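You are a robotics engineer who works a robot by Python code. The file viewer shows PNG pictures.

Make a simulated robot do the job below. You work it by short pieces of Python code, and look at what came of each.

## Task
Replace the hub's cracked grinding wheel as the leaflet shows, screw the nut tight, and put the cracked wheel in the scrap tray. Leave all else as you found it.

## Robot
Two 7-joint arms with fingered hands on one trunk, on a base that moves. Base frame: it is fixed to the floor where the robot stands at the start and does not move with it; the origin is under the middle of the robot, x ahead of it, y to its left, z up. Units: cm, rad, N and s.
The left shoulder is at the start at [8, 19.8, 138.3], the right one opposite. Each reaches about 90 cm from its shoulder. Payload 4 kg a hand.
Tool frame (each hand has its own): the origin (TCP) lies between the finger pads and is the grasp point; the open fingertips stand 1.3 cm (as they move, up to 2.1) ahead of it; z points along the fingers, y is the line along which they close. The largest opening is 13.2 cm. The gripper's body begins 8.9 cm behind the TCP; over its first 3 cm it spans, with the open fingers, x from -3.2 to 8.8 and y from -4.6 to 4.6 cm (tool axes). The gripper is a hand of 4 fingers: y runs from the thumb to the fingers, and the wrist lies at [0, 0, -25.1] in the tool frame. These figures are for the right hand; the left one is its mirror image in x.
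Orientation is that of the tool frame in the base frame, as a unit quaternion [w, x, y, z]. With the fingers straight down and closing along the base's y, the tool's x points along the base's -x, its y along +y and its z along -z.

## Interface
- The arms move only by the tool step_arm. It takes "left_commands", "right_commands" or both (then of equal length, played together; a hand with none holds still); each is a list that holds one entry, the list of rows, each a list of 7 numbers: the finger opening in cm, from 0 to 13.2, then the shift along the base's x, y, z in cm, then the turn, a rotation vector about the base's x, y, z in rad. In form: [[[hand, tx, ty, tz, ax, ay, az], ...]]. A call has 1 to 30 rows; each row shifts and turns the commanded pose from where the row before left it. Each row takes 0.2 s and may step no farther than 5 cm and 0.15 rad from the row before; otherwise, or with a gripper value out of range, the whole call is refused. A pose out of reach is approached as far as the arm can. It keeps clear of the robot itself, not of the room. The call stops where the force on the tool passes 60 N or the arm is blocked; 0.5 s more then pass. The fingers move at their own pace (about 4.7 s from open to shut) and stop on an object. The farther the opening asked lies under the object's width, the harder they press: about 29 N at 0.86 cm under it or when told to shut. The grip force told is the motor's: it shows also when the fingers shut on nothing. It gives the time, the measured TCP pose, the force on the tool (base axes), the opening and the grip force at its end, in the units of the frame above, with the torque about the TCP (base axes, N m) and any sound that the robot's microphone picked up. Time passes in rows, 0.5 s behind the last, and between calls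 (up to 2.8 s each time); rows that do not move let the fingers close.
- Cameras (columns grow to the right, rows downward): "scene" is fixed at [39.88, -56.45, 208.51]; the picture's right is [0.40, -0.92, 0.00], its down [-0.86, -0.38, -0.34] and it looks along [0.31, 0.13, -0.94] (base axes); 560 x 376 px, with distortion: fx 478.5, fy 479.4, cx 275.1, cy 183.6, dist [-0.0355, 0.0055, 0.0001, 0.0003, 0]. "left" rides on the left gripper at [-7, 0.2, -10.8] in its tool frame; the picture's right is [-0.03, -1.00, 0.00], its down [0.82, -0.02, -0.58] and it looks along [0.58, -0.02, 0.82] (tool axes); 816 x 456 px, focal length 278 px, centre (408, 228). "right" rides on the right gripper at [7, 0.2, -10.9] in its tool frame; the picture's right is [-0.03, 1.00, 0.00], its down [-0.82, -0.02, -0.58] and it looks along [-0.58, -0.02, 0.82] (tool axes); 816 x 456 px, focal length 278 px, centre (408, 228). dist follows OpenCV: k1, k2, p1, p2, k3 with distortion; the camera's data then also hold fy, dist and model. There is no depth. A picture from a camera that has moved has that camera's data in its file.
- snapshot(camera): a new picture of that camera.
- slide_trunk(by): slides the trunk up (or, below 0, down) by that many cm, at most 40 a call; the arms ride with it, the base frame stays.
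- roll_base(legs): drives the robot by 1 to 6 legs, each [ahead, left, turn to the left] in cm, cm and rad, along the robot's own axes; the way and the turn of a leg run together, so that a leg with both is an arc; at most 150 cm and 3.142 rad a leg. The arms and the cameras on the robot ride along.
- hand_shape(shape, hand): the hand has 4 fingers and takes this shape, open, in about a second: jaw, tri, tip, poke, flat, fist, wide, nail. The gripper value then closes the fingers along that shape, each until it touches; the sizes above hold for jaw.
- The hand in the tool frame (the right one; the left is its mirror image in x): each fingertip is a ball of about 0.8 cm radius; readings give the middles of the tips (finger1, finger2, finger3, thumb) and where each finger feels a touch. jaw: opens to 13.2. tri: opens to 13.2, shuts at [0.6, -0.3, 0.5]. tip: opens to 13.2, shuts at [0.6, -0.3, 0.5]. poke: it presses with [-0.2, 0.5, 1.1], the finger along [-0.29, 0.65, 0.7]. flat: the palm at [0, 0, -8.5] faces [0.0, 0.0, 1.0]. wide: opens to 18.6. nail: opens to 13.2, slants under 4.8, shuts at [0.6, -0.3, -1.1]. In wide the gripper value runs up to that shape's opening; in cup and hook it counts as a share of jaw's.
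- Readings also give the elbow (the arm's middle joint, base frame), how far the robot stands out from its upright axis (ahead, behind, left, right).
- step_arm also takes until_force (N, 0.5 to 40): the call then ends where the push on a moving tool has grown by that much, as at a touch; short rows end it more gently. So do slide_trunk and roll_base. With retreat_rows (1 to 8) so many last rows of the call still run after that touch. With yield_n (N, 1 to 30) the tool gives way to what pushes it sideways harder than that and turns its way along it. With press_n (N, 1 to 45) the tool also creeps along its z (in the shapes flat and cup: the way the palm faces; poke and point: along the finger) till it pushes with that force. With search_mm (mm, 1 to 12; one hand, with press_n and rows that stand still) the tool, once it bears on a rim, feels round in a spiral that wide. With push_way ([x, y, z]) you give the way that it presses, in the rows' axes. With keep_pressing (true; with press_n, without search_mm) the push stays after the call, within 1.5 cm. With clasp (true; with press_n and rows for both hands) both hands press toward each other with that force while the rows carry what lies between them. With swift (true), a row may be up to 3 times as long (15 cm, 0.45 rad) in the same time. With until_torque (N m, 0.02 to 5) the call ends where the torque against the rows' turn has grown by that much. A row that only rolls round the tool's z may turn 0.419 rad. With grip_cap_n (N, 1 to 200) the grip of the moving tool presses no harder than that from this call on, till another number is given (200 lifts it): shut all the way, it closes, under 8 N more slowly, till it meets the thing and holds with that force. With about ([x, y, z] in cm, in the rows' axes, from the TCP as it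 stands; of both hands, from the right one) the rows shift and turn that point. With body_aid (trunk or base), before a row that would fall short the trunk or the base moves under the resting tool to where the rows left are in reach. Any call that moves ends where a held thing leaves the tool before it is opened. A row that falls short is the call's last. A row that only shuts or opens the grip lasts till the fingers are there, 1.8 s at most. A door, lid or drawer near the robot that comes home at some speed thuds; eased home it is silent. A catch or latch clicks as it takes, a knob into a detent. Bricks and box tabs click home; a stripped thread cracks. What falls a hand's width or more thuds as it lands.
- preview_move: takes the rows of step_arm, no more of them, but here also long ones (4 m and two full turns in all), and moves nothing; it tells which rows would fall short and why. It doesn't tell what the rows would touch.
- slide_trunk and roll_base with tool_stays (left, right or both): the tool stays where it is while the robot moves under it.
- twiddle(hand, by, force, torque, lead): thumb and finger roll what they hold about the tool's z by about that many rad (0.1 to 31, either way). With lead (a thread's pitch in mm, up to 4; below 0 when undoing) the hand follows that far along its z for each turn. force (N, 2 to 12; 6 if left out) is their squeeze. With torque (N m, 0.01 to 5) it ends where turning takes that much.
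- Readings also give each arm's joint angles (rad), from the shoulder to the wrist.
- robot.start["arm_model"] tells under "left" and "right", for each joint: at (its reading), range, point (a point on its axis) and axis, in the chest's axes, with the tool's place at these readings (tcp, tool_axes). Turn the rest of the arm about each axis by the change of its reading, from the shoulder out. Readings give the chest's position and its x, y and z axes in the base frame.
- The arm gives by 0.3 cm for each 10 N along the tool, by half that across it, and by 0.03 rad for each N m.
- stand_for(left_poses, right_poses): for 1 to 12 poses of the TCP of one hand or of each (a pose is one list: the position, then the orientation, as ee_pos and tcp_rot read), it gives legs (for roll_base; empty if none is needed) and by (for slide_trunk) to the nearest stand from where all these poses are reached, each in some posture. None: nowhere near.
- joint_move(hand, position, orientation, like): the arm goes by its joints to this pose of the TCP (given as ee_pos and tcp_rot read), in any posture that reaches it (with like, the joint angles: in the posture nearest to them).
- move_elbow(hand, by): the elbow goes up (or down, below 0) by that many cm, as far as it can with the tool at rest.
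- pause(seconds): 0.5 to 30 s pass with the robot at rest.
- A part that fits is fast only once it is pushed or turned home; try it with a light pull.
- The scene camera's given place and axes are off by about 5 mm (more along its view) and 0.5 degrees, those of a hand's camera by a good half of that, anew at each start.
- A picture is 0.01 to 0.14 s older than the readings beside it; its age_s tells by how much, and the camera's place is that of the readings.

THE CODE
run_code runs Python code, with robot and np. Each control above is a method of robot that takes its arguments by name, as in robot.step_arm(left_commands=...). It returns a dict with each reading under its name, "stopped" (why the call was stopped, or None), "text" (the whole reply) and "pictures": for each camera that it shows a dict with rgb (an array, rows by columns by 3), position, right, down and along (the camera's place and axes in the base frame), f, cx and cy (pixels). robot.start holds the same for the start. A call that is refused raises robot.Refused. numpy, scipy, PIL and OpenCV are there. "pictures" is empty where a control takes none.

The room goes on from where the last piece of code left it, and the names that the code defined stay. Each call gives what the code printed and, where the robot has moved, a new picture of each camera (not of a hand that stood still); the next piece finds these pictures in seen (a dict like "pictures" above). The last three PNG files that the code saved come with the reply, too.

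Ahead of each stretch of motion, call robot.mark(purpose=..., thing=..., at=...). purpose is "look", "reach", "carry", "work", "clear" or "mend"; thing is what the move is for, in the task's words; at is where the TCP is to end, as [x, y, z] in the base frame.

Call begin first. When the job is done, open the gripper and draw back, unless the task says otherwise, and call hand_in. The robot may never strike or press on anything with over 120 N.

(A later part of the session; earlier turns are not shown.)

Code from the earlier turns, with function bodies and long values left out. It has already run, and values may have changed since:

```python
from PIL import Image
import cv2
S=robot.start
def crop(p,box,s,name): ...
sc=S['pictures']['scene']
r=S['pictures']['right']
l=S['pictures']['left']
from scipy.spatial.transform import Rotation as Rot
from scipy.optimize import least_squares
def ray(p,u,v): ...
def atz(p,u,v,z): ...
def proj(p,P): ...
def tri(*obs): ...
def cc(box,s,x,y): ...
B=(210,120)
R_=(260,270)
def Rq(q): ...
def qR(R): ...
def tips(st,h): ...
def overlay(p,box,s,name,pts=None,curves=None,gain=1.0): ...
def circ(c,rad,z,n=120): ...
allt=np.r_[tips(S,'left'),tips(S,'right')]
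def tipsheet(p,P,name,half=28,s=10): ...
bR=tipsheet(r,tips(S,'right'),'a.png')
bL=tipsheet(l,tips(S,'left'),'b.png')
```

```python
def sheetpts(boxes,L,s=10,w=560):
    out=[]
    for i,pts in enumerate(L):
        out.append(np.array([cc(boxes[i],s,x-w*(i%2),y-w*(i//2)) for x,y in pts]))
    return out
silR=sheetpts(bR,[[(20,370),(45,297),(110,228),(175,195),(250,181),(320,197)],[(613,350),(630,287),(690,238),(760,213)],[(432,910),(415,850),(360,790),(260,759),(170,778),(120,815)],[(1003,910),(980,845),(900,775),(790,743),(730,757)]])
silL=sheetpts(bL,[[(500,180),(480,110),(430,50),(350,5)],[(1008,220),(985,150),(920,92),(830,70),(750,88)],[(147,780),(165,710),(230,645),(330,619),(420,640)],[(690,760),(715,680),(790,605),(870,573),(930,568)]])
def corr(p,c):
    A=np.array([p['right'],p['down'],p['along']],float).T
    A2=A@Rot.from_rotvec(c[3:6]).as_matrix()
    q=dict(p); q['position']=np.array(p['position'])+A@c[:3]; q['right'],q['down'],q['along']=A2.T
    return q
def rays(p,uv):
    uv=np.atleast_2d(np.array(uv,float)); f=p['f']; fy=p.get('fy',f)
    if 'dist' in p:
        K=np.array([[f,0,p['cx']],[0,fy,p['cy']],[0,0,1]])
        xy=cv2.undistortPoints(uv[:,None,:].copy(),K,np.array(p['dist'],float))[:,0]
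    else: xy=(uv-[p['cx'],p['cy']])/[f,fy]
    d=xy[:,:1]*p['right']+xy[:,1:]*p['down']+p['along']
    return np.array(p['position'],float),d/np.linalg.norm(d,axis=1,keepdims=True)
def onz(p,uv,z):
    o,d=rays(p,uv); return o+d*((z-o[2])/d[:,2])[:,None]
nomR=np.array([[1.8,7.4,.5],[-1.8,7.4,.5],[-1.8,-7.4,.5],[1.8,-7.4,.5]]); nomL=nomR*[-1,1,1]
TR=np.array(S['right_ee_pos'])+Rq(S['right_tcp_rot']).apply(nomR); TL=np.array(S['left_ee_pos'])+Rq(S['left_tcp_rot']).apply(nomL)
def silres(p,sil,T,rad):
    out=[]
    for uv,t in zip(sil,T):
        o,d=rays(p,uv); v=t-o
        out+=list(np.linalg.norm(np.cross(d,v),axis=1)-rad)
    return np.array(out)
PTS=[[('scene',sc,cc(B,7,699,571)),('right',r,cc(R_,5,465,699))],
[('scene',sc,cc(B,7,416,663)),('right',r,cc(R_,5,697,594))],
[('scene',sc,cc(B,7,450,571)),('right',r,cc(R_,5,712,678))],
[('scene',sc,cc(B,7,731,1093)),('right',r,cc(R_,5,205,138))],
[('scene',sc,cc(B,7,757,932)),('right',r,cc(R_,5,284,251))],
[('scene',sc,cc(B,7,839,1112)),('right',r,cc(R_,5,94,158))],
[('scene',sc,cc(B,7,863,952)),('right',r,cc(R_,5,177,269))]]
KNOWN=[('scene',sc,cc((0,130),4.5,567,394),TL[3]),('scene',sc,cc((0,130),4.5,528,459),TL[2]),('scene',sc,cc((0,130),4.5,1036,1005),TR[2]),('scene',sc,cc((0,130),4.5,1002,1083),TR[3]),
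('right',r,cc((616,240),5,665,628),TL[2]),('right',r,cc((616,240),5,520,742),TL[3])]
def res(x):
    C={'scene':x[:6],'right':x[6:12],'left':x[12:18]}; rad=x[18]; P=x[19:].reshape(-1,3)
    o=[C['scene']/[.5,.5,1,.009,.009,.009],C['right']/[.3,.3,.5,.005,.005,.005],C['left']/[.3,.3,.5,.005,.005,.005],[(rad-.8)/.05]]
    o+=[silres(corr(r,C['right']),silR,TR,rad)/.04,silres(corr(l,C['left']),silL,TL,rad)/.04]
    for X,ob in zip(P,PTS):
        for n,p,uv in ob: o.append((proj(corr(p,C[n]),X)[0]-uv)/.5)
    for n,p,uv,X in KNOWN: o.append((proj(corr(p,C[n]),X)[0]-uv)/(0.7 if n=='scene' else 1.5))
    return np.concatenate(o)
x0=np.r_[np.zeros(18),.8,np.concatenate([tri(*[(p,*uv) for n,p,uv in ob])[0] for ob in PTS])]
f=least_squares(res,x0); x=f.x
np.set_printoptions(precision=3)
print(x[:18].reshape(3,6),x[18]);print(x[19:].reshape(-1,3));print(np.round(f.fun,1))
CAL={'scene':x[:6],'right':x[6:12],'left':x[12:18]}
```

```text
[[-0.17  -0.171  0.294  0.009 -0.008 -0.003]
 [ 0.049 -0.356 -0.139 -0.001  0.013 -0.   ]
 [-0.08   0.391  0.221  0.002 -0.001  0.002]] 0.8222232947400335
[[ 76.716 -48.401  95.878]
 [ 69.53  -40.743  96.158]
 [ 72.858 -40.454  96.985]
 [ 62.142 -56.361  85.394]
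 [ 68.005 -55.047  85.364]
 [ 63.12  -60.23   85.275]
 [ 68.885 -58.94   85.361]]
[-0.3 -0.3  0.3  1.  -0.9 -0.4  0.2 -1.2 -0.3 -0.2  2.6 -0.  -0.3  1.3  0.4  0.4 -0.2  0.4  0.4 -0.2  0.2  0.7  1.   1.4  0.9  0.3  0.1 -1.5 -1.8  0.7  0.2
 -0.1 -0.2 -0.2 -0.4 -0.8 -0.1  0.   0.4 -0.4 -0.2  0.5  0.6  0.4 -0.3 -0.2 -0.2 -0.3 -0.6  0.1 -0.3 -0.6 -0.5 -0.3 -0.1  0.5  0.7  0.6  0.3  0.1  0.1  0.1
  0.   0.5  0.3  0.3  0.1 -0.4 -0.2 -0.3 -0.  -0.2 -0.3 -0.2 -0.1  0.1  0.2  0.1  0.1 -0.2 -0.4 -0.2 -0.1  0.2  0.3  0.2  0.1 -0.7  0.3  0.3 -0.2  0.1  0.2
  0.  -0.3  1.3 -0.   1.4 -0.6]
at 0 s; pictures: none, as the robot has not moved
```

```python
from scipy.ndimage import map_coordinates, gaussian_filter
def C(p,n): return corr(p,CAL[n])
def edges(p,c,rad,z,w=3,a0=0,a1=360,n=90,thr=6):
    a=np.radians(np.linspace(a0,a1,n,endpoint=False))
    P=lambda a:np.c_[c[0]+rad*np.cos(a),c[1]+rad*np.sin(a),np.full(len(a),z)]
    uv=proj(p,P(a)); t=proj(p,P(a+.01))-uv; t/=np.linalg.norm(t,axis=1,keepdims=True); nn=np.c_[t[:,1],-t[:,0]]
    im=gaussian_filter(p['rgb'].astype(float),(.6,.6,0)); s=np.arange(-w,w+.01,.25); out=[]
    H,W=im.shape[:2]
    for q,m in zip(uv,nn):
        if not(w+1<q[0]<W-w-2 and w+1<q[1]<H-w-2): continue
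        f=lambda ss:np.stack([map_coordinates(im[...,k],[q[1]+ss*m[1],q[0]+ss*m[0]],order=1) for k in range(3)],1)
        g=np.linalg.norm(f(s+.6)-f(s-.6),axis=1); i=g.argmax()
        if g[i]>thr and 1<i<len(s)-2:
            j=np.abs(s-s[i])<1.1; ww=np.clip(g[j]-.6*g[i],0,None); out.append(q+m*(s[j]@ww/ww.sum()))
    return np.array(out)
def fitc(p,uv,z,rad=None):
    P=onz(p,uv,z)[:,:2]; c=P.mean(0)
    if rad is None:
        A=np.c_[2*P,np.ones(len(P))]; s=np.linalg.lstsq(A,(P**2).sum(1),rcond=None)[0]
        f=least_squares(lambda x:np.linalg.norm(P-x[:2],axis=1)-x[2],[s[0],s[1],np.sqrt(s[2]+s[0]**2+s[1]**2)],loss='cauchy',f_scale=.04)
    else:
        A=np.c_[2*P,np.ones(len(P))]; s=np.linalg.lstsq(A,(P**2).sum(1),rcond=None)[0]
        f=least_squares(lambda x:np.linalg.norm(P-x[:2],axis=1)-rad,s[:2],loss='cauchy',f_scale=.04)
    return f.x,float(np.median(abs(f.fun)))
def refine(p,c,rad,z,w=3,**k):
    for ww in (w,min(w,2),min(w,1.5)):
        uv=edges(p,c,rad,z,ww,**k); x,e=fitc(p,uv,z); c=x[:2]; rad=x[2]
    return x,round(e,3),uv
scc,rc,lc=C(sc,'scene'),C(r,'right'),C(l,'left')
def init(p,box,s,pts,z): return fitc(p,np.array([cc(box,s,*q) for q in pts]),z)[0]
for nm,box,s,pts,z in [('old wheel',B,7,[(132,430),(833,430),(480,106),(480,767)],96),('blotter',B,7,[(294,425),(672,425),(480,247),(480,606)],96),('flange',B,7,[(312,420),(655,420),(480,258),(480,586)],97),
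  ('nut',B,7,[(398,380),(567,380),(482,298),(425,320)],103),('spindle',B,7,[(431,379),(535,379),(483,331),(483,428)],103),
  ('new',(80,125),8,[(110,450),(863,400),(520,82),(450,795)],91),('new blot',(80,125),8,[(279,440),(691,410),(500,236),(470,623)],91),('bore',(80,125),8,[(371,430),(604,420),(495,315),(475,540)],91)]:
    x=init(scc,box,s,pts,z); x2,e,uv=refine(scc,x[:2],x[2],z,1.5); print(nm,z,x,x2,e,len(uv))
for z in (90,90.5,91,91.5,92):
    print(z,init(scc,(80,125),8,[(110,450),(863,400),(520,82),(450,795)],z),init(lc,(0,0),1.7,[(443,0),(530,98),(700,166),(870,110),(966,2)],z),init(rc,(616,240),5,[(135,205),(400,183),(615,320),(500,500),(300,610),(125,668)],z))
print('tray rim',onz(scc,[cc((340,140),5,*q) for q in [(185,93),(800,197),(773,812),(105,695)]],89))
print(tri((scc,*cc((340,140),5,769,806)),(rc,*cc((0,0),1.7,123,608))))
print('table',tri((scc,*cc((340,140),5,881,935)),(rc,*cc((0,0),1.7,59,556))))
print(onz(scc,[cc((0,130),4.5,115,470),cc((340,140),5,881,935),(520,103)],84.7), onz(lc,[cc((0,0),1.7,430,328),cc((0,0),1.7,1380,140)],84.7))
print('leaflet',onz(scc,[(77,121),(219,144.5),(233,87)],84.7))
```

```text
old wheel 96 [ 78.643 -39.183  12.578] [ 78.597 -39.157  12.519] 0.018 90
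blotter 96 [ 78.681 -39.126   6.842] [ 78.685 -39.132   6.836] 0.026 78
flange 97 [ 78.461 -39.192   6.204] [ 78.514 -39.196   6.127] 0.03 82
nut 103 [ 77.825 -39.558   2.852] [ 77.787 -39.54    2.864] 0.023 64
spindle 103 [ 77.736 -39.61    1.754] [ 77.718 -39.571   1.694] 0.019 90
new 91 [66.236 -4.857 12.466] [66.274 -4.8   12.436] 0.025 82
new blot 91 [66.285 -4.789  6.812] [66.279 -4.78   6.757] 0.02 90
bore 91 [66.272 -4.793  3.951] [66.465 -4.726  3.887] 0.061 79
90 [66.458 -4.42  12.572] [66.365 -4.716 12.535] [67.271 -3.628 13.148]
90.5 [66.347 -4.639 12.519] [66.206 -4.712 12.288] [66.495 -4.323 12.888]
91 [66.236 -4.857 12.466] [66.047 -4.707 12.04 ] [65.719 -5.018 12.629]
91.5 [66.124 -5.076 12.413] [65.888 -4.702 11.793] [64.942 -5.713 12.37 ]
92 [66.013 -5.295 12.36 ] [65.73  -4.698 11.546] [64.166 -6.408 12.111]
tray rim [[ 97.587 -59.886  89.   ]
 [105.237 -92.138  89.   ]
 [ 73.264 -99.268  89.   ]
 [ 65.469 -67.235  89.   ]]
(array([ 73.992, -99.375,  87.661]), [0.19, 0.19])
table (array([  71.015, -108.   ,   83.432]), [0.08, 0.08])
[[  41.012   18.552   84.7  ]
 [  70.768 -107.431   84.7  ]
 [ 133.533  -92.917   84.7  ]] [[ 41.574  14.413  84.7  ]
 [ 55.225 -44.204  84.7  ]]
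leaflet [[ 75.683  23.808  84.7  ]
 [ 85.615 -17.646  84.7  ]
 [104.164 -13.132  84.7  ]]
at 0 s; pictures: none, as the robot has not moved
```

```python
TH=0.230; U=np.array([np.cos(TH),np.sin(TH),0]); V=np.array([-np.sin(TH),np.cos(TH),0]); Z=np.array([0,0,1.])
H0=np.array([78.6,-39.15,0])
def W(u,v,z): return H0+u*U+v*V+z*Z
def uvz(P): P=np.array(P,float)-H0; return np.stack([P@U,P@V,P@Z],-1)
bt,e=tri((scc,*cc((0,130),4.5,350,963)),(lc,*cc((0,0),1.7,606,307)));print('button',bt,e)
print('base outline',onz(scc,[cc((0,130),4.5,*q) for q in [(160,1100),(270,915),(380,866),(450,878),(610,945)]],bt[2]-2))
print('legs',uvz(onz(rc,[cc((0,0),1.7,*q) for q in [(930,152),(946,146),(463,278),(443,281)]],0)))
for z in (15,20,25,30): print('shelf',z,uvz(onz(rc,[cc((0,0),1.7,*q) for q in [(1010,217),(420,355)]],z)))
AM=S['arm_model']
def fk(h,q):
    m=AM[h]; R=np.eye(3); t=np.zeros(3); pts=[]
    for i in range(7):
        p=np.array(m['point'][i]); pts.append(R@p+t)
        Ri=Rot.from_rotvec(np.array(m['axis'][i])*(q[i]-m['at'][i])).as_matrix()
        t=t+R@(p-Ri@p); R=R@Ri
    return R@np.array(m['tcp'])+t, R@np.array(m['tool_axes']).T, np.array(pts)
def ik(h,p,R,q0):
    lo,hi=np.array(AM[h]['range']).T; q0=np.clip(q0,lo+1e-3,hi-1e-3)
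    def f(q):
        a,b,_=fk(h,q); return np.r_[a-p,30*Rot.from_matrix(b@R.T).as_rotvec(),.05*(q-q0)]
    s=least_squares(f,q0,bounds=(lo,hi)); return s.x,np.linalg.norm(s.fun[:6])
RD=Rot.from_quat([0,1,0,0])
for D,cz in ((54,138.3),(54,128)):
  print('D',D,cz)
  for nm,(u,v,z) in dict(hub=(0,0,96),hubup=(0,0,106),tray=(-2.6,-41,88),trayup=(-2.6,-41,100),new=(-4,36.6,90)).items():
    for h,sg in (('left',1),('right',-1)):
        R=(Rot.from_rotvec([-sg*.35,0,0])*RD).as_matrix()
        q,e=ik(h,np.array([D+u,v+sg*10,z-cz]),R,np.array(AM[h]['at'])); print(nm,h,q,round(e,2),'elbow',fk(h,q)[2][3]+[0,0,cz])
```

```text
button [14.757 13.132 25.153] [0.22, 0.22]
base outline [[-1.235 22.75  23.153]
 [14.848 22.262 23.153]
 [22.067 15.878 23.153]
 [23.669  9.98  23.153]
 [24.533 -4.918 23.153]]
legs [[-18.842  59.358   0.   ]
 [-19.212  62.752   0.   ]
 [-18.195 -55.721   0.   ]
 [-18.744 -61.076   0.   ]]
shelf 15 [[ -5.883  69.838  15.   ]
 [ -6.955 -67.461  15.   ]]
shelf 20 [[ -8.047  66.948  20.   ]
 [ -9.066 -63.512  20.   ]]
shelf 25 [[-10.211  64.057  25.   ]
 [-11.177 -59.564  25.   ]]
shelf 30 [[-12.375  61.166  30.   ]
 [-13.287 -55.616  30.   ]]
D 54 138.3
hub left [-0.027  0.127  0.646  1.159  2.569  2.444 -2.359] 0.0 elbow [ 24.205  19.426 112.165]
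hub right [-0.022  0.02   0.908  0.929  2.653  2.318  0.84 ] 0.0 elbow [ 23.717 -19.279 114.409]
hubup left [-0.027  0.093  1.004  1.006  2.242  2.862 -2.643] 0.0 elbow [ 25.925  19.381 117.166]
hubup right [-0.022  0.091  1.007  1.004  2.245  2.862  0.494] 0.0 elbow [ 25.885 -19.233 117.211]
tray left [-0.812  0.957 -0.211  0.77   2.862  1.488 -1.205] 3.99 elbow [ 26.899  -0.275 118.804]
tray right [ 0.742  1.141 -0.207  0.33   2.826  1.819  0.211] 0.22 elbow [ 30.548 -40.5   124.324]
trayup left [-0.769  0.928  0.163  0.59   2.862  1.73  -1.334] 0.0 elbow [ 29.326  -0.997 123.751]
trayup right [ 0.742  0.755  0.445  0.492  2.439  2.488 -0.081] 0.0 elbow [ 28.749 -38.85  123.449]
new left [ 0.697  0.517  0.569  0.424  2.661  2.153 -3.002] 0.0 elbow [ 26.814  35.821 119.07 ]
new right [-0.741  0.843 -0.21   1.005  2.862  1.685  1.793] 1.12 elbow [ 26.505  -2.487 115.797]
D 54 128
hub left [-0.027  0.088  1.027  0.988  2.242  2.862 -2.643] 0.0 elbow [ 25.925  19.381 107.166]
hub right [-0.022  0.086  1.03   0.986  2.245  2.862  0.494] 0.0 elbow [ 25.885 -19.232 107.211]
hubup left [-0.028  0.119  1.584  0.4    2.242  2.862 -2.643] 0.0 elbow [ 25.926  19.387 117.163]
hubup right [-0.021  0.117  1.587  0.397  2.245  2.862  0.493] 0.0 elbow [ 25.884 -19.225 117.213]
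tray left [-0.771  1.075 -0.207  0.809  2.862  1.723 -1.331] 0.13 elbow [ 29.23   -0.956 111.956]
tray right [ 0.742  0.764  0.406  0.48   2.494  2.408 -0.034] 0.0 elbow [ 28.764 -38.864 112.739]
trayup left [-0.769  0.959  0.295  0.662  2.703  2.05  -1.434] 0.0 elbow [ 29.909  -1.56  116.606]
trayup right [ 0.742  0.785  0.739  0.31   2.135  2.862 -0.359] 0.0 elbow [ 28.999 -39.079 119.059]
new left [ 0.685  0.452  1.105  0.035  2.604  2.247 -3.002] 1.17 elbow [ 26.484  35.193 116.302]
new right [-0.728  0.579  0.569  0.645  2.798  1.889  1.721] 0.0 elbow [ 27.171  -2.345 110.398]
at 0 s; pictures: none, as the robot has not moved
```

```python
st=S; LOG=[]
def show(s,hands=('left','right')):
    print('t',s['time'],'stopped:',s['stopped'],'base',s.get('robot x, y, heading'),'chest z',s['chest position'][2])
    for h in hands:
        print(' ',h,'uvz',uvz(s[h+'_ee_pos']).round(2),'F',s[h+'_wrist_force'],'M',s[h+'_moment'],'w',s[h+'_width'],'g',s[h+'_grip_force'],'q',s[h+'_joint angles'])
    for k in s:
        if k not in S: print('  *',k,':',s[k])
def drive(u,v,**k):
    global st
    x,y,th=st['robot x, y, heading']; d=(W(u,v,0)-[x,y,0])[:2]; dt=TH-th
    if abs(dt)<.02: dt=0
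    a=th+dt/2; g=1 if abs(dt)<1e-6 else dt/(2*np.sin(dt/2))
    leg=[float(g*(d[0]*np.cos(a)+d[1]*np.sin(a))),float(g*(-d[0]*np.sin(a)+d[1]*np.cos(a))),float(dt)]
    st=robot.roll_base(legs=[leg],**k); return st
robot.mark(purpose='reach',thing='nut',at=W(-2,-4.3,104.5).tolist())
drive(-54,0); print(st['text'])
```

```text
time: 3.7
left_ee_pos: [77.53, -43.34, 104.51]
left_tcp_rot: [-0.001, -0.117, 0.993, 0.0]
left_wrist_force: [1.1, -0.7, -1.1]
left_moment: [-0.02, -0.03, 0.01]
left_width: 13.2
left_grip_force: 0.0
left_shape: jaw
left_fingertips: [[-1.76, 7.45, 0.49], [1.83, 7.38, 0.58], [1.81, -7.42, 0.47], [-1.84, -7.36, 0.49]]
left_joint angles: [-0.508, 0.265, 0.892, 0.901, 1.855, 2.85, -2.347]
left_elbow: [49.83, -35.85, 118.45]
right_ee_pos: [69.59, -80.64, 104.66]
right_tcp_rot: [0.0, -0.117, 0.993, 0.0]
right_wrist_force: [0.8, 0.7, 0.4]
right_moment: [0.04, -0.01, -0.06]
right_width: 13.17
right_grip_force: 0.1
right_shape: jaw
right_fingertips: [[1.8, 7.37, 0.52], [-1.79, 7.35, 0.5], [-1.81, -7.43, 0.48], [1.79, -7.42, 0.56]]
right_joint angles: [0.616, -0.724, 1.658, 1.126, 1.845, 2.862, -0.342]
right_elbow: [42.76, -69.89, 118.48]
trunk travel left (down, up): [-79.2, 4.8]
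robot x, y, heading: [26.55, -51.02, 0.238]
stands out: [61.2, 27.5, 29.1, 47.1]
chest position: [26.55, -51.0, 138.22]
chest axes: [[0.9724, 0.2331, -0.0015], [-0.2331, 0.9725, -0.0007], [0.0013, 0.001, 1.0]]
at 4 s; pictures: scene, right, left
```

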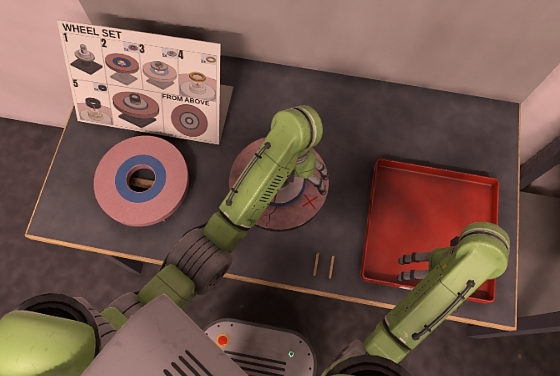

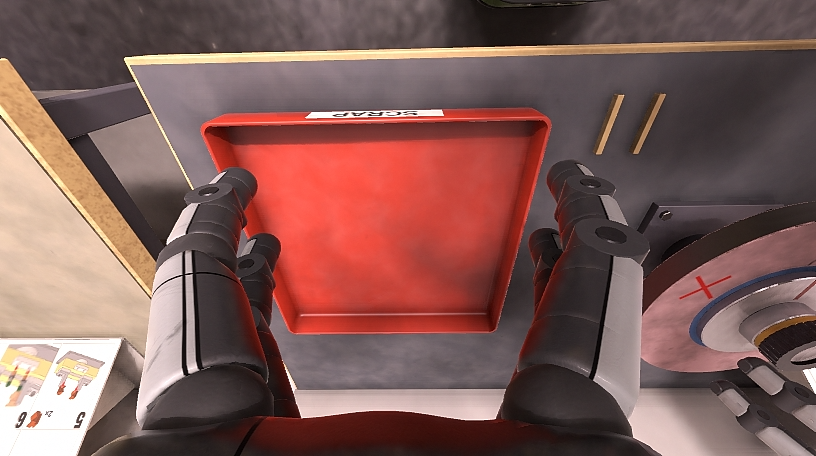

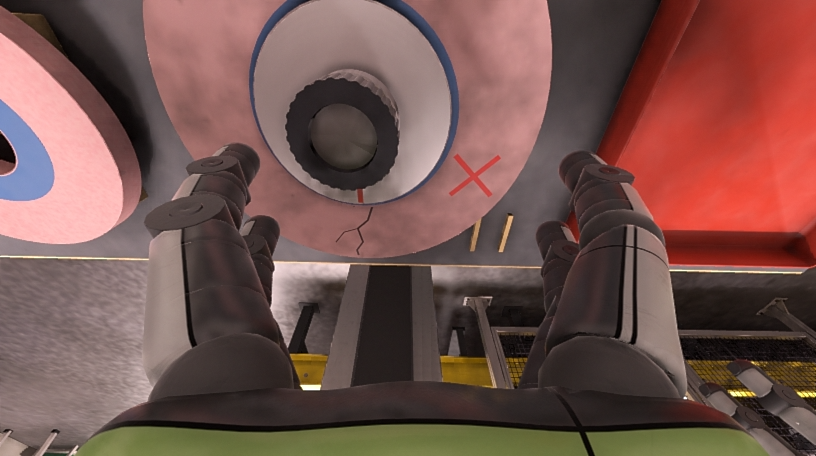

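```python
P1=dict(seen); S1=st; r1,l1,s1=P1['right'],P1['left'],P1['scene']
overlay(r1,(660,240,816,400),7,'a.png',gain=1.3)
overlay(l1,(240,0,530,270),4.5,'b.png',gain=1.3)
overlay(r1,(520,70,700,230),6,'c.png',gain=1.2)
```

```text
at 4 s; pictures: a.png, b.png, c.png
```

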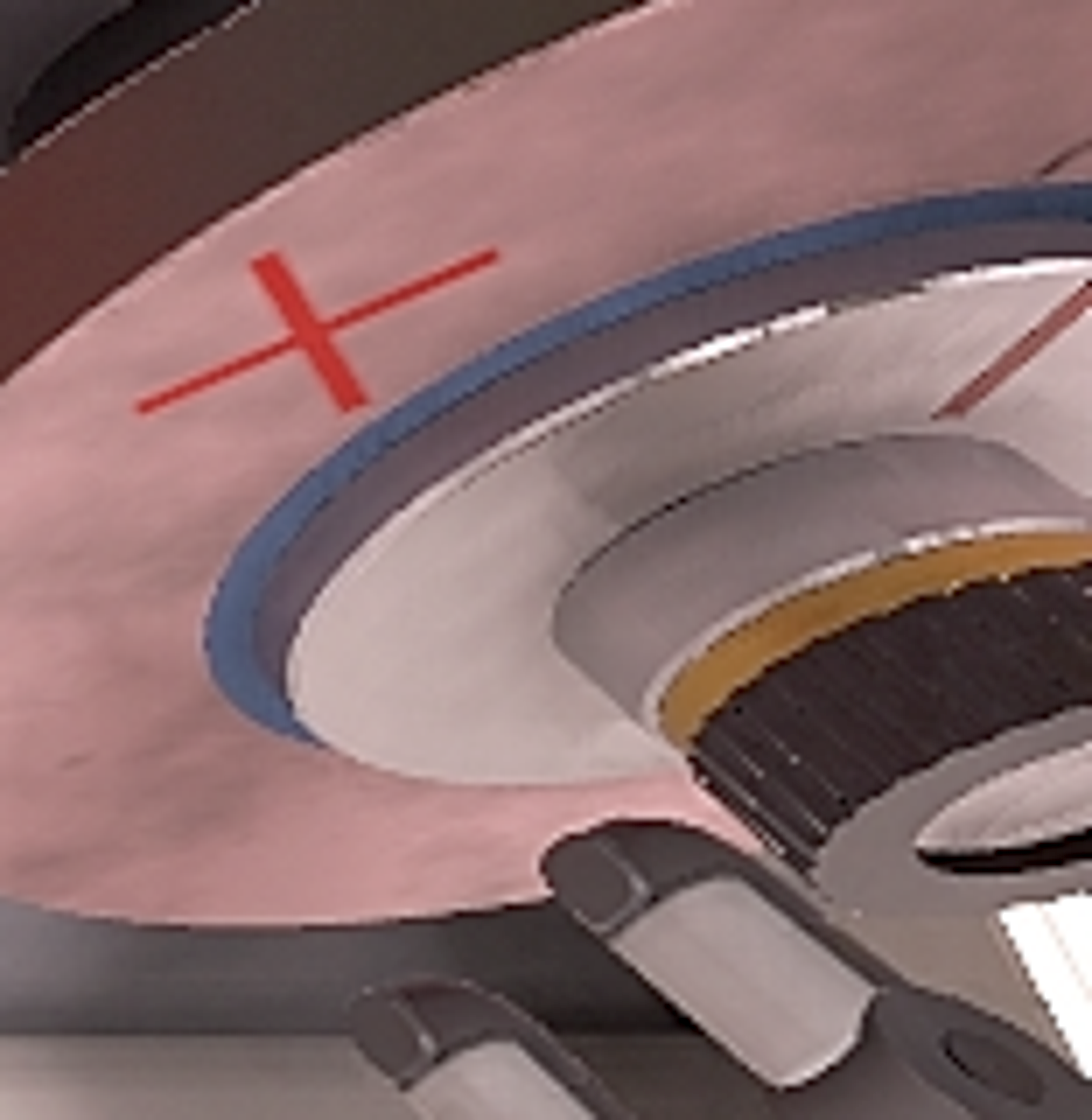

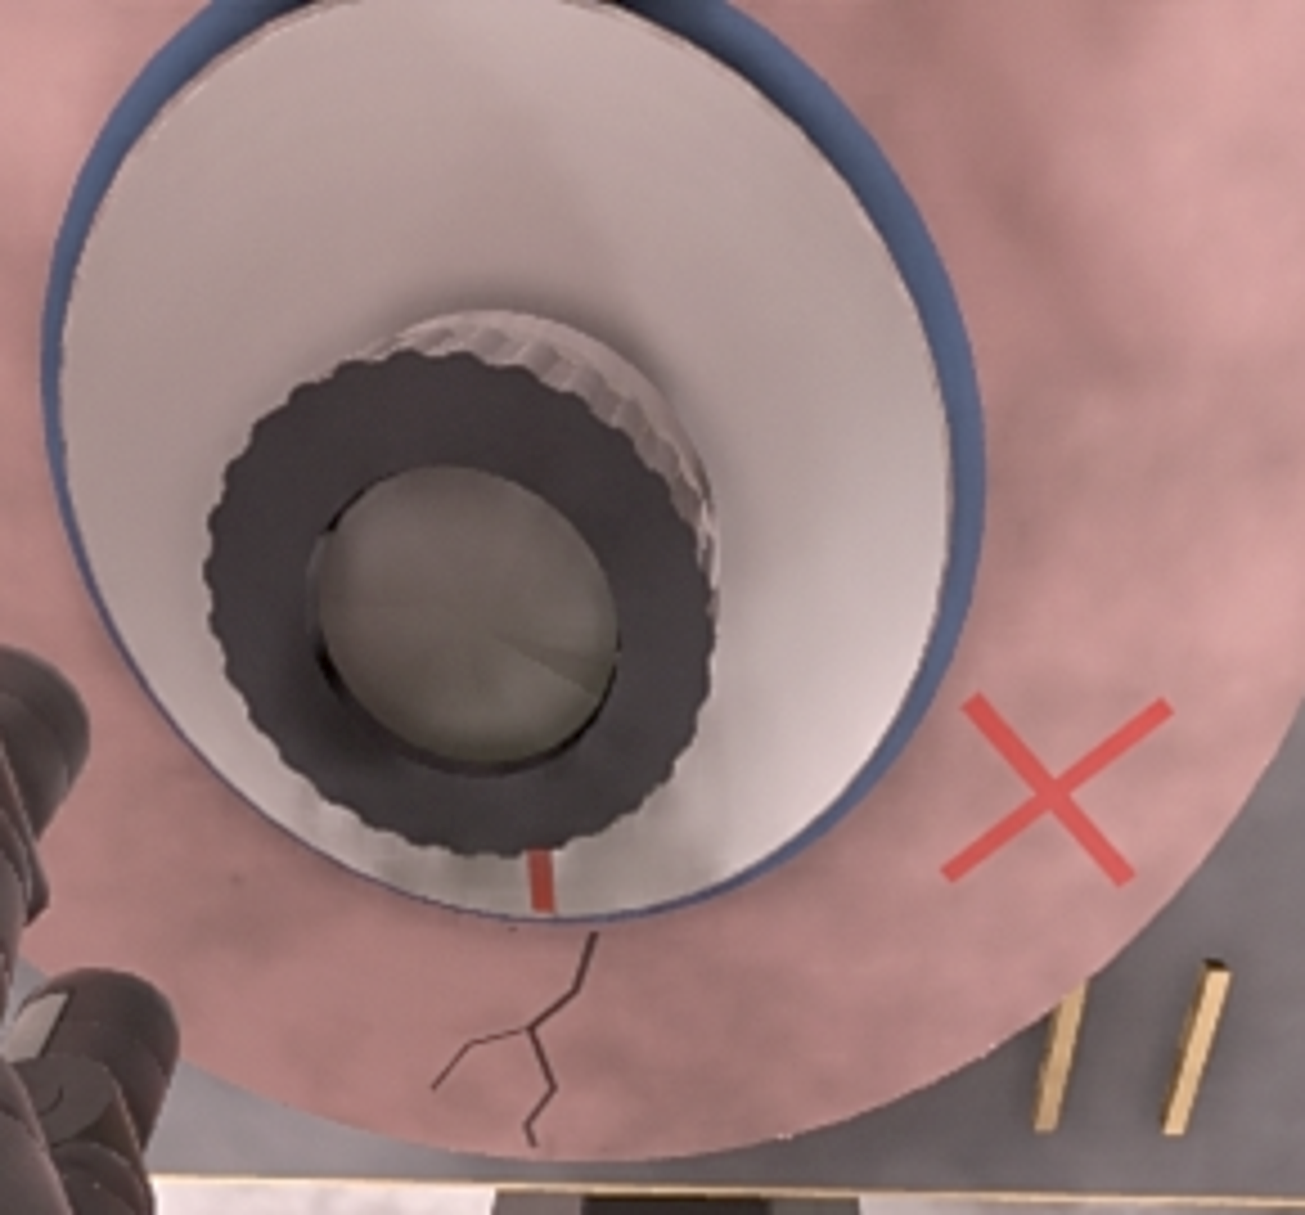

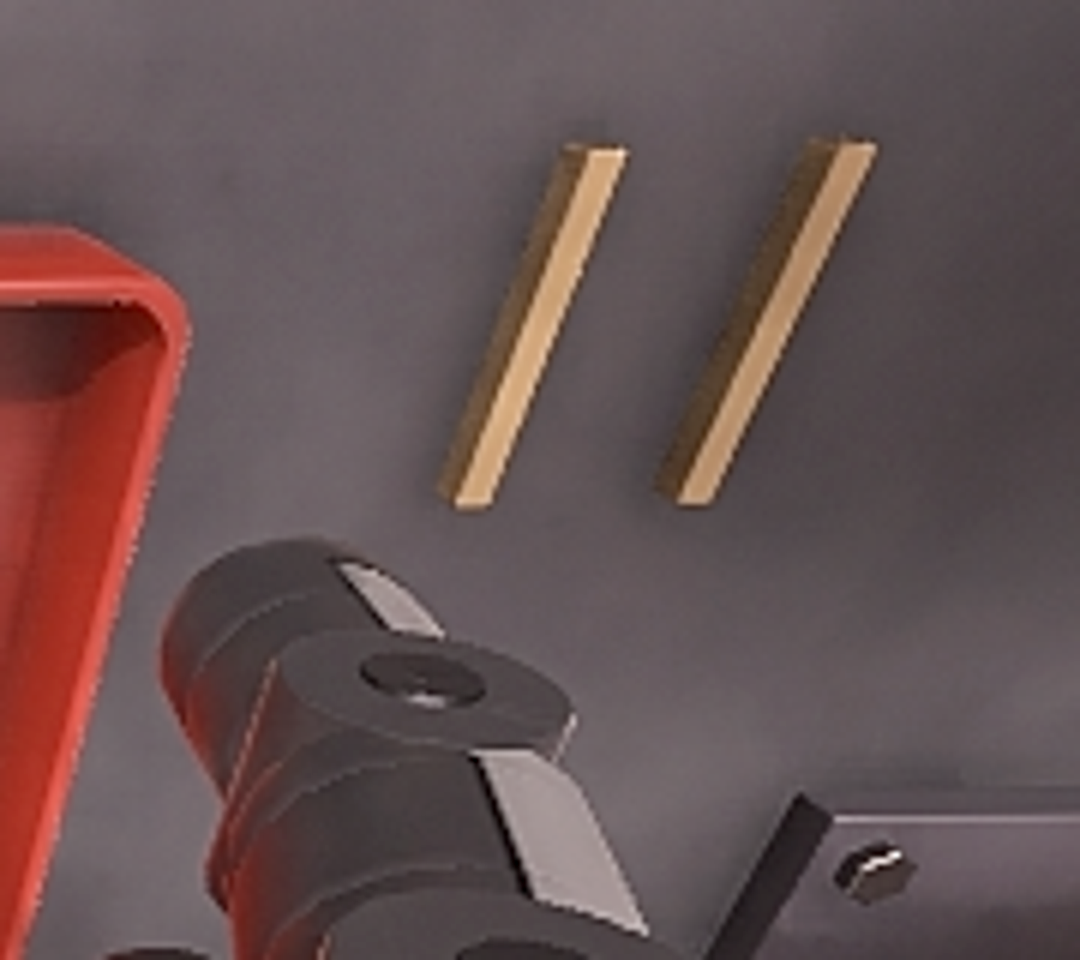

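```python
A_=(660,240);L_=(240,0);Q_=(520,70)
PT={'X':PTS[0]+[('right',r1,cc(A_,7,309,333)),('left',l1,cc(L_,4.5,1053,795))],
'fork':PTS[1]+[('left',l1,cc(L_,4.5,531,1028))],
'cend':[('right',r,cc(R_,5,753,556)),('left',l1,cc(L_,4.5,433,1089))],
'mark':PTS[2]+[('left',l1,cc(L_,4.5,543,912))],
'b1n':PTS[3]+[('right',r1,cc(Q_,6,860,144)),('left',l1,cc(L_,4.5,1045,1131))],
'b1f':PTS[4]+[('right',r1,cc(Q_,6,692,503))],
'b2n':PTS[5]+[('right',r1,cc(Q_,6,608,150)),('left',l1,cc(L_,4.5,1172,1134))],
'b2f':PTS[6]+[('right',r1,cc(Q_,6,471,507)),('left',l1,cc(L_,4.5,1216,970))]}
CIR=[] # cam,pic,uv,centre name,radius name,z name,sigma px
PAR={'hx':78.6,'hy':-39.15,'nx':66.4,'ny':-4.5,'Rw':12.5,'Rb':6.84,'Rf':6.15,'Rboss':2.8,'Rwa':2.7,'Rn':2.9,'Rs':1.75,'zw':96.,'zwb':93.5,'zf':97.,'zboss':99.,'zwa':99.5,'zn':101.,'zs':100.8,'znew':90.2,'rad':.82}
def addc(n,p,uv,c,R,z,s=.5): CIR.append((n,p,np.array(uv,float),c,R,z,s))
def pk(box,s,L): return [cc(box,s,*q) for q in L]
for (R,z,c,rr,zz,cn) in [('Rw','zw',(78.6,-39.16),12.52,96,'h'),('Rb','zw',(78.68,-39.13),6.84,96,'h'),('Rw','znew',(66.27,-4.8),12.44,91,'n'),('Rb','znew',(66.28,-4.78),6.76,91,'n')]:
    addc('scene',sc,edges(scc,c,rr,zz,1.5,n=24),cn,R,z)
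addc('right',r1,pk(A_,7,[(3,383),(250,205),(450,93),(640,3),(10,895),(230,927),(470,908)]),'h','Rw','zw')
addc('right',r1,pk(A_,7,[(5,168),(120,90),(250,5)]),'h','Rw','zwb')
addc('right',r,pk(R_,5,[(760,440),(560,463),(950,466),(440,520)]),'h','Rw','zwb')
addc('right',r,pk(R_,5,[(760,521),(366,700),(1147,700),(500,562),(1000,562)]),'h','Rw','zw')
addc('right',r1,pk(A_,7,[(204,640),(300,478),(500,335),(800,220),(1050,183),(260,722)]),'h','Rb','zw')
addc('right',r1,pk(A_,7,[(287,680),(400,515),(650,368),(1000,263),(400,775),(550,785)]),'h','Rf','zf')
addc('right',r1,pk(A_,7,[(552,620),(620,533),(760,462),(900,433)]),'h','Rboss','zf')
addc('right',r1,pk(A_,7,[(660,715),(740,627),(880,560),(1050,531)]),'h','Rwa','zboss')
addc('right',r1,pk(A_,7,[(690,745),(780,660),(900,602),(1060,566)]),'h','Rn','zwa')
addc('right',r1,pk(A_,7,[(815,875),(880,803),(980,745),(1080,710)]),'h','Rn','zn')
addc('right',r1,pk(A_,7,[(916,845),(1000,850),(1085,822)]),'h','Rs','zs')
addc('left',l1,pk(L_,4.5,[(203,573),(226,468),(296,388),(405,351),(521,367),(628,430),(697,532),(717,640),(697,736),(646,806),(570,848),(475,857),(380,826),(292,762),(226,676)]),'h','Rn','zn')
addc('left',l1,pk(L_,4.5,[(319,620),(333,535),(355,700),(480,763),(580,725),(616,650)]),'h','Rs','zs')
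addc('left',l1,pk(L_,4.5,[(61,380),(130,150),(805,135),(950,480),(900,715),(740,878),(550,917),(300,837),(150,690)]),'h','Rf','zf')
addc('left',l1,pk(L_,4.5,[(41,360),(95,130),(840,105),(986,470),(915,720)]),'h','Rb','zw')
addc('left',l1,pk(L_,4.5,[(600,1161),(985,1052),(1300,712),(200,1073)])+[(143,10),(551.5,45),(176,133)],'h','Rw','zw')
addc('left',l,pk((0,0),1.7,[(443,0),(530,98),(700,166),(870,110),(966,2)]),'n','Rw','znew',.8)
addc('right',r,pk((616,240),5,[(135,205),(400,183),(615,320),(500,500),(300,610),(125,668)]),'n','Rw','znew',.8)
for k,ob in PT.items():
    X=tri(*[(C(p,n),*uv) for n,p,uv in ob])[0]
    for i in range(3): PAR[k+str(i)]=X[i]
PRI=[(lambda g:(g['Rwa']-2.75)/.1),(lambda g:(g['rad']-.8)/.05)]
def bundle(verbose=True):
    keys=list(PAR)
    def res(x,parts=False):
        Cc={'scene':x[:6],'right':x[6:12],'left':x[12:18]}; g=dict(zip(keys,x[18:])); cache={}
        def cp(p,n):
            if id(p) not in cache: cache[id(p)]=corr(p,Cc[n])
            return cache[id(p)]
        o=[Cc['scene']/[.5,.5,1,.009,.009,.009],Cc['right']/[.3,.3,.5,.006,.006,.006],Cc['left']/[.3,.3,.5,.006,.006,.006],np.array([f(g) for f in PRI])]
        o+=[silres(cp(r,'right'),silR,TR,g['rad'])/.05,silres(cp(l,'left'),silL,TL,g['rad'])/.05]
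        for k,ob in PT.items():
            X=[g[k+str(i)] for i in range(3)]
            o.append(np.concatenate([(proj(cp(p,n),X)[0]-uv)/.5 for n,p,uv in ob]))
        o.append(np.concatenate([(proj(cp(p,n),X)[0]-uv)/(0.7 if n=='scene' else 1.5) for n,p,uv,X in KNOWN]))
        for n,p,uv,c,R,z,s in CIR:
            q=cp(p,n); cen=np.array([g[c+'x'],g[c+'y']]); d=lambda uv:np.linalg.norm(onz(q,uv,g[z])[:,:2]-cen,axis=1)-g[R]
            d0=d(uv); gr=np.hypot(d(uv+[.1,0])-d0,d(uv+[0,.1])-d0)*10; o.append(d0/gr/s)
        return o if parts else np.concatenate(o)
    x0=np.r_[CAL['scene'],CAL['right'],CAL['left'],[PAR[k] for k in keys]]
    f=least_squares(res,x0,loss='soft_l1',f_scale=2,x_scale='jac',max_nfev=40); x=f.x
    CAL.update(scene=x[:6],right=x[6:12],left=x[12:18]); PAR.update(zip(keys,x[18:]))
    if verbose:
        print(x[:18].reshape(3,6)); print({k:round(float(v),2) for k,v in PAR.items()}); print([round(float(np.sqrt((o**2).mean())),1) for o in res(x,True)])
bundle()
```

```text
[[-0.363 -0.8    0.237  0.002 -0.005 -0.004]
 [ 0.336 -0.234 -0.154 -0.    -0.003 -0.004]
 [-0.223  0.495  0.094 -0.     0.007  0.002]]
{'hx': 78.56, 'hy': -39.41, 'nx': 66.28, 'ny': -4.78, 'Rw': 12.51, 'Rb': 6.78, 'Rf': 6.19, 'Rboss': 2.7, 'Rwa': 2.72, 'Rn': 2.94, 'Rs': 1.76, 'zw': 96.0, 'zwb': 93.64, 'zf': 96.88, 'zboss': 98.56, 'zwa': 99.19, 'zn': 100.89, 'zs': 100.52, 'znew': 90.22, 'rad': 0.74, 'X0': 76.6, 'X1': -48.64, 'X2': 96.1, 'fork0': 69.65, 'fork1': -40.96, 'fork2': 96.17, 'cend0': 67.67, 'cend1': -39.34, 'cend2': 96.11, 'mark0': 72.79, 'mark1': -40.76, 'mark2': 97.1, 'b1n0': 62.08, 'b1n1': -56.69, 'b1n2': 85.75, 'b1f0': 67.88, 'b1f1': -55.37, 'b1f2': 85.78, 'b2n0': 63.02, 'b2n1': -60.57, 'b2n2': 85.72, 'b2f0': 68.83, 'b2f1': -59.18, 'b2f2': 85.71}
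[0.8, 0.7, 0.9, 0.9, 1.0, 0.8, 0.2, 0.7, 0.4, 0.4, 0.3, 0.5, 0.3, 0.9, 2.6, 0.3, 0.5, 0.6, 0.3, 0.7, 0.6, 0.8, 1.2, 0.9, 0.7, 0.5, 0.4, 0.5, 1.1, 1.0, 1.4, 0.8, 0.8, 1.8, 1.6, 1.3, 0.6]
at 4 s; pictures: none, as the robot has not moved
```

```python
from scipy.interpolate import PchipInterpolator
from scipy.spatial.transform import Slerp
H0=np.array([78.56,-39.41,0])
def pos(h): return np.array(st[h+'_ee_pos'],float)
def rot(h): return Rq(st[h+'_tcp_rot'])
def down(yaw): return Rot.from_rotvec([0,0,TH+yaw])*RD
def yaw_of(h):
    y=rot(h).apply([0,1,0]); return float(np.arctan2(-y@U,y@V))
def ease(n,ramp=3):
    w=np.minimum(1,np.minimum(np.arange(n)+1,n-np.arange(n))/(ramp+0.0)); return np.r_[0,np.cumsum(w)/w.sum()]
def spline(pts,blend=3.):
    pts=[np.array(p,float) for p in pts]; out=[pts[0]]
    for a,b,c in zip(pts,pts[1:],pts[2:]):
        la,lc_=np.linalg.norm(b-a),np.linalg.norm(c-b)
        p0=b+(a-b)/max(la,1e-6)*min(blend,la/2); p2=b+(c-b)/max(lc_,1e-6)*min(blend,lc_/2)
        for t in np.linspace(0,1,9): out.append((1-t)**2*p0+2*t*(1-t)*b+t*t*p2)
    out.append(pts[-1]); out=np.array(out); s=np.r_[0,np.cumsum(np.linalg.norm(np.diff(out,axis=0),axis=1)+1e-9)]
    return out,s
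def path(h,wps,R=None,w=None,n=None,v=3.,wv=.13,blend=3.,span=(0,1),p0=None,R0=None,rv=None):
    p0=pos(h) if p0 is None else p0; R0=rot(h) if R0 is None else R0
    if rv is None: rv=np.zeros(3) if R is None else (R*R0.inv()).as_rotvec()
    P,s=spline([p0]+list(wps),blend)
    if n is None: n=int(max(s[-1]/v,np.linalg.norm(rv)/wv/(span[1]-span[0]))+3)
    e=ease(n); Q=np.stack([np.interp(e*s[-1],s,P[:,i]) for i in range(3)],1)
    f=np.clip((e-span[0])/(span[1]-span[0]),0,1)
    ws=np.broadcast_to(w,(n,))
    return [[float(ws[i]),*map(float,Q[i+1]-Q[i]),*map(float,rv*(f[i+1]-f[i]))] for i in range(n)]
def still(w,n): return [[float(w),0,0,0,0,0,0] for _ in range(n)]
def go(left=None,right=None,quiet=False,**k):
    global st
    if left and right:
        n=max(len(left),len(right)); left=left+still(left[-1][0],n-len(left)); right=right+still(right[-1][0],n-len(right))
    if left: k['left_commands']=[left]
    if right: k['right_commands']=[right]
    st=robot.step_arm(**k); LOG.append(st)
    if not quiet: show(st,[h for h,x in (('left',left),('right',right)) if x])
    return st
def prev(left=None,right=None):
    k={}
    if left and right:
        n=max(len(left),len(right)); left=left+still(left[-1][0],n-len(left)); right=right+still(right[-1][0],n-len(right))
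    if left: k['left_commands']=[left]
    if right: k['right_commands']=[right]
    o=robot.preview_move(**k); print(o['text']); return o
rows=path('left',[W(0,0,103.6),W(0,0,101.3)],down(-.45),7.0,n=11)
prev(left=rows)
robot.mark(purpose='reach',thing='nut',at=W(0,0,101.3).tolist())
go(left=rows); print(st['left_fingertips'],yaw_of('left'))
```

```text
every row is in reach
left fingertips at the last pose, as now bent (base frame): [[82.0, -32.6, 100.8], [78.4, -31.9, 100.8], [75.2, -46.3, 100.8], [78.8, -47.1, 100.8]]
t 7.0 stopped: None base [26.56, -51.03, 0.238] chest z 138.7
  left uvz [ -0.01  -0.03 101.35] F [0.2, 0.0, 0.1] M [0.05, 0.01, -0.02] w 6.97 g 0.0 q [-0.428, 0.225, 0.885, 0.86, 2.084, 2.59, -2.651]
  * left joints allow a turn about the tool's z of : [0.524, -5.76]
[[-1.85, 4.31, 0.52], [1.8, 4.32, 0.51], [1.75, -4.28, 0.48], [-1.78, -4.26, 0.6]] -0.44645927374666966
at 7 s; pictures: scene, left
```

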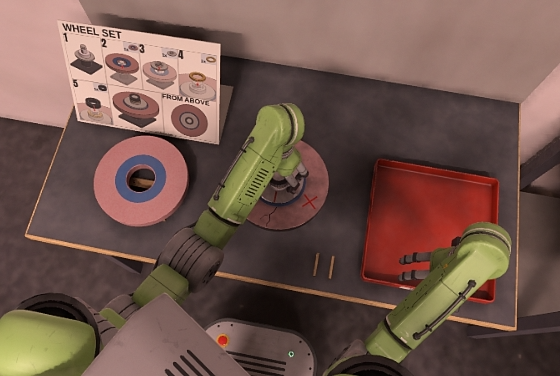

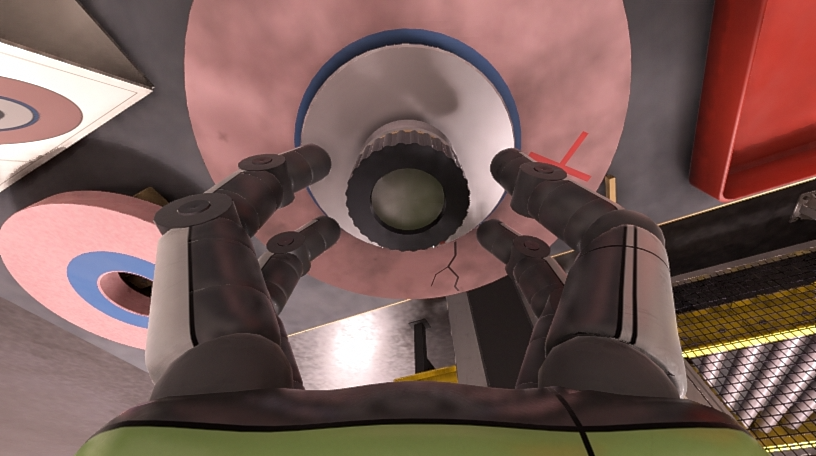

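```python
l2=seen['left']; S2=st; q=C(l2,'left'); hc=H0[:2]
for R_n,z_n,a0,a1 in [('Rw','zw',-100,80),('Rf','zf',-80,60),('Rn','zn',60,290),('Rs','zs',70,270)]:
    x,e,uv=refine(q,hc,PAR[R_n],PAR[z_n],4,a0=a0,a1=a1); print(R_n,uvz([x[0],x[1],0]),x[2],e,len(uv))
overlay(q,(270,10,550,300),4,'a.png',tips(st,'left'),[circ(hc,2.94,100.89),circ(hc,6.19,96.88),circ(hc,2.94,99.19)],gain=1.4)
```

```text
Rw [-0.168  0.115  0.   ] 12.534701433154648 0.004 38
Rf [-0.065  0.137  0.   ] 6.147059364254558 0.008 88
Rn [-0.144  0.155  0.   ] 2.909198016410559 0.025 87
Rs [-0.163  0.162  0.   ] 1.7597559171104917 0.006 86
at 7 s; pictures: a.png
```

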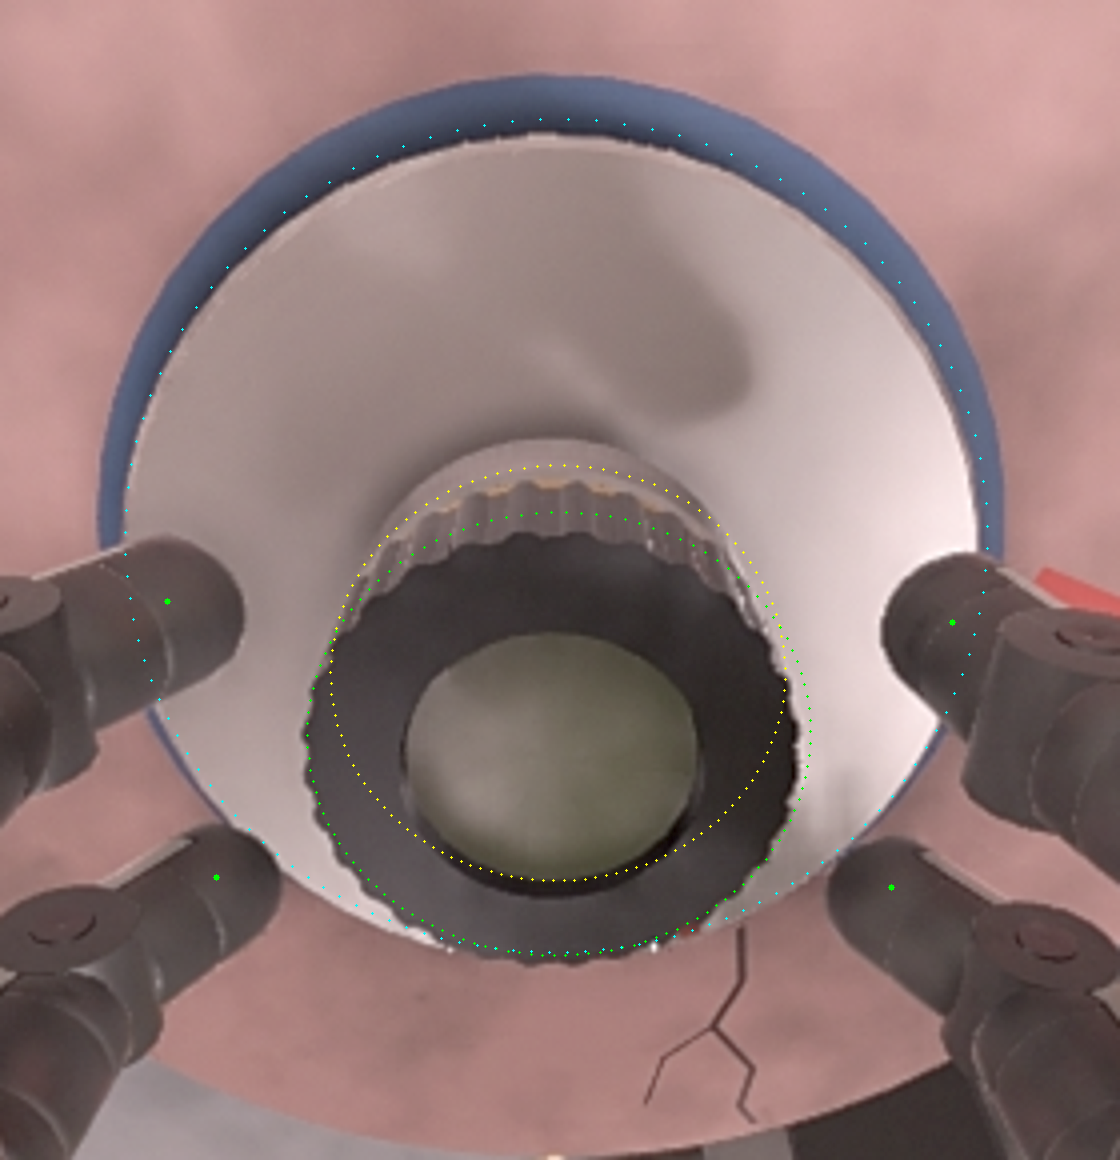

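```python
robot.mark(purpose='reach',thing='nut',at=W(-.12,.13,100.6).tolist())
rows=path('left',[W(-.12,.13,100.6)],None,[6.3,5.8,5.2],n=3)+still(3.6,1)
go(left=rows); print(st['text'])
```

```text
t 8.8 stopped: None base [26.55, -51.03, 0.238] chest z 138.99
  left uvz [ -0.1    0.06 100.53] F [-0.2, 0.6, 0.1] M [0.0, -0.01, -0.04] w 4.37 g 26.3 q [-0.426, 0.199, 0.899, 0.84, 2.14, 2.52, -2.599]
  * left_touch : [[-1.61, 2.4, 0.42], [1.62, 2.23, 0.42], [1.58, -2.42, 0.39], [-1.71, -2.51, 0.37]]
  * left joints allow a turn about the tool's z of : [0.524, -5.76]
time: 8.8
left_ee_pos: [78.45, -39.37, 100.53]
left_tcp_rot: [-0.002, 0.109, 0.994, 0.002]
left_wrist_force: [-0.2, 0.6, 0.1]
left_moment: [0.0, -0.01, -0.04]
left_width: 4.37
left_grip_force: 26.3
left_shape: jaw
left_fingertips: [[-1.77, 2.93, 0.39], [1.8, 2.69, 0.48], [1.74, -2.76, 0.38], [-1.93, -2.91, 0.43]]
left_touch: [[-1.61, 2.4, 0.42], [1.62, 2.23, 0.42], [1.58, -2.42, 0.39], [-1.71, -2.51, 0.37]]
left_joint angles: [-0.426, 0.199, 0.899, 0.84, 2.14, 2.52, -2.599]
left_elbow: [48.96, -33.57, 118.27]
right_ee_pos: [69.62, -80.89, 104.44]
right_tcp_rot: [-0.001, -0.117, 0.993, 0.001]
right_wrist_force: [-0.3, -1.0, 1.3]
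right_moment: [0.0, -0.01, -0.01]
right_width: 13.17
right_grip_force: 0.0
right_shape: jaw
right_fingertips: [[1.8, 7.37, 0.52], [-1.79, 7.35, 0.5], [-1.81, -7.43, 0.48], [1.79, -7.42, 0.56]]
right_joint angles: [0.618, -0.695, 1.592, 1.168, 1.829, 2.88, -0.361]
right_elbow: [43.01, -70.19, 118.62]
left joints allow a turn about the tool's z of: [0.524, -5.76]
trunk travel left (down, up): [-79.6, 4.4]
robot x, y, heading: [26.55, -51.03, 0.238]
stands out: [62.5, 27.5, 28.6, 47.4]
chest position: [26.69, -51.12, 138.99]
chest axes: [[0.9725, 0.233, -0.0019], [-0.233, 0.9725, 0.0009], [0.002, -0.0005, 1.0]]
at 9 s; pictures: scene, left
```

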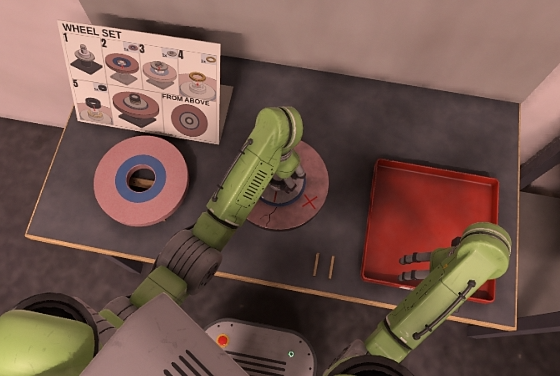

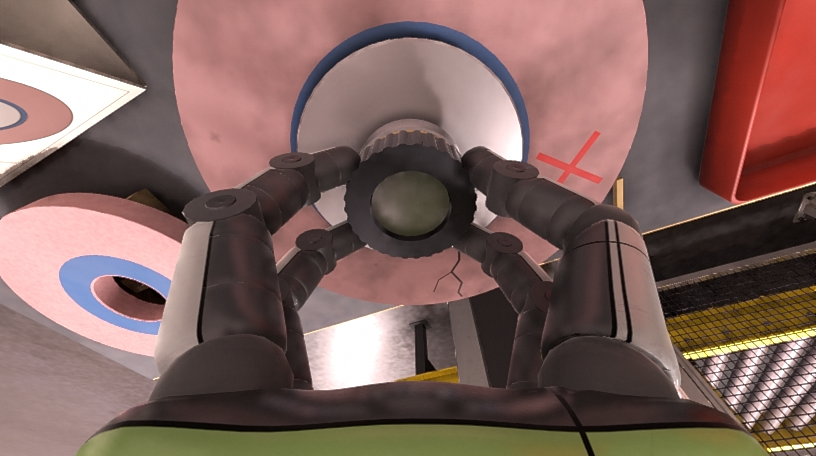

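```python
l3=seen['left']; S3=st
robot.mark(purpose='work',thing='nut',at=pos('left').tolist())
go(left=[[3.3,0,0,0.004,0,0,a] for a in (.06,.1,.14,.15,.15,.15,.15)],until_torque=1.8); print(st['left_fingertips'],yaw_of('left'))
l4=st['pictures'].get('left') or robot.snapshot(camera='left')['pictures']['left']
def side(ps,box,s,name,gain=1.5):
    T=[np.array(Image.fromarray(p['rgb']).crop(box).resize((int((box[2]-box[0])*s),int((box[3]-box[1])*s)),Image.BICUBIC)) for p in ps]
    Image.fromarray(np.clip(255*(np.hstack(T)/255.)**(1/gain),0,255).astype(np.uint8)).save(name)
side([l3,l4],(320,110,500,280),4,'a.png')
```

```text
t 10.6 stopped: None base [26.56, -51.04, 0.238] chest z 139.03
  left uvz [ -0.11  -0.14 100.56] F [-1.5, -3.0, 0.0] M [-0.03, 0.03, -0.06] w 4.38 g 29.5 q [-0.428, 0.253, 0.744, 0.99, 2.056, 2.625, -1.78]
  * left_touch : [[-1.64, 2.49, 0.38], [1.59, 2.27, 0.39], [1.53, -2.38, 0.44], [-1.66, -2.44, 0.37]]
  * left joints allow a turn about the tool's z of : [1.396, -4.887]
[[-1.77, 2.93, 0.39], [1.8, 2.69, 0.48], [1.74, -2.76, 0.38], [-1.93, -2.91, 0.43]] 0.4533566357457107
at 11 s; pictures: scene, left, a.png
```

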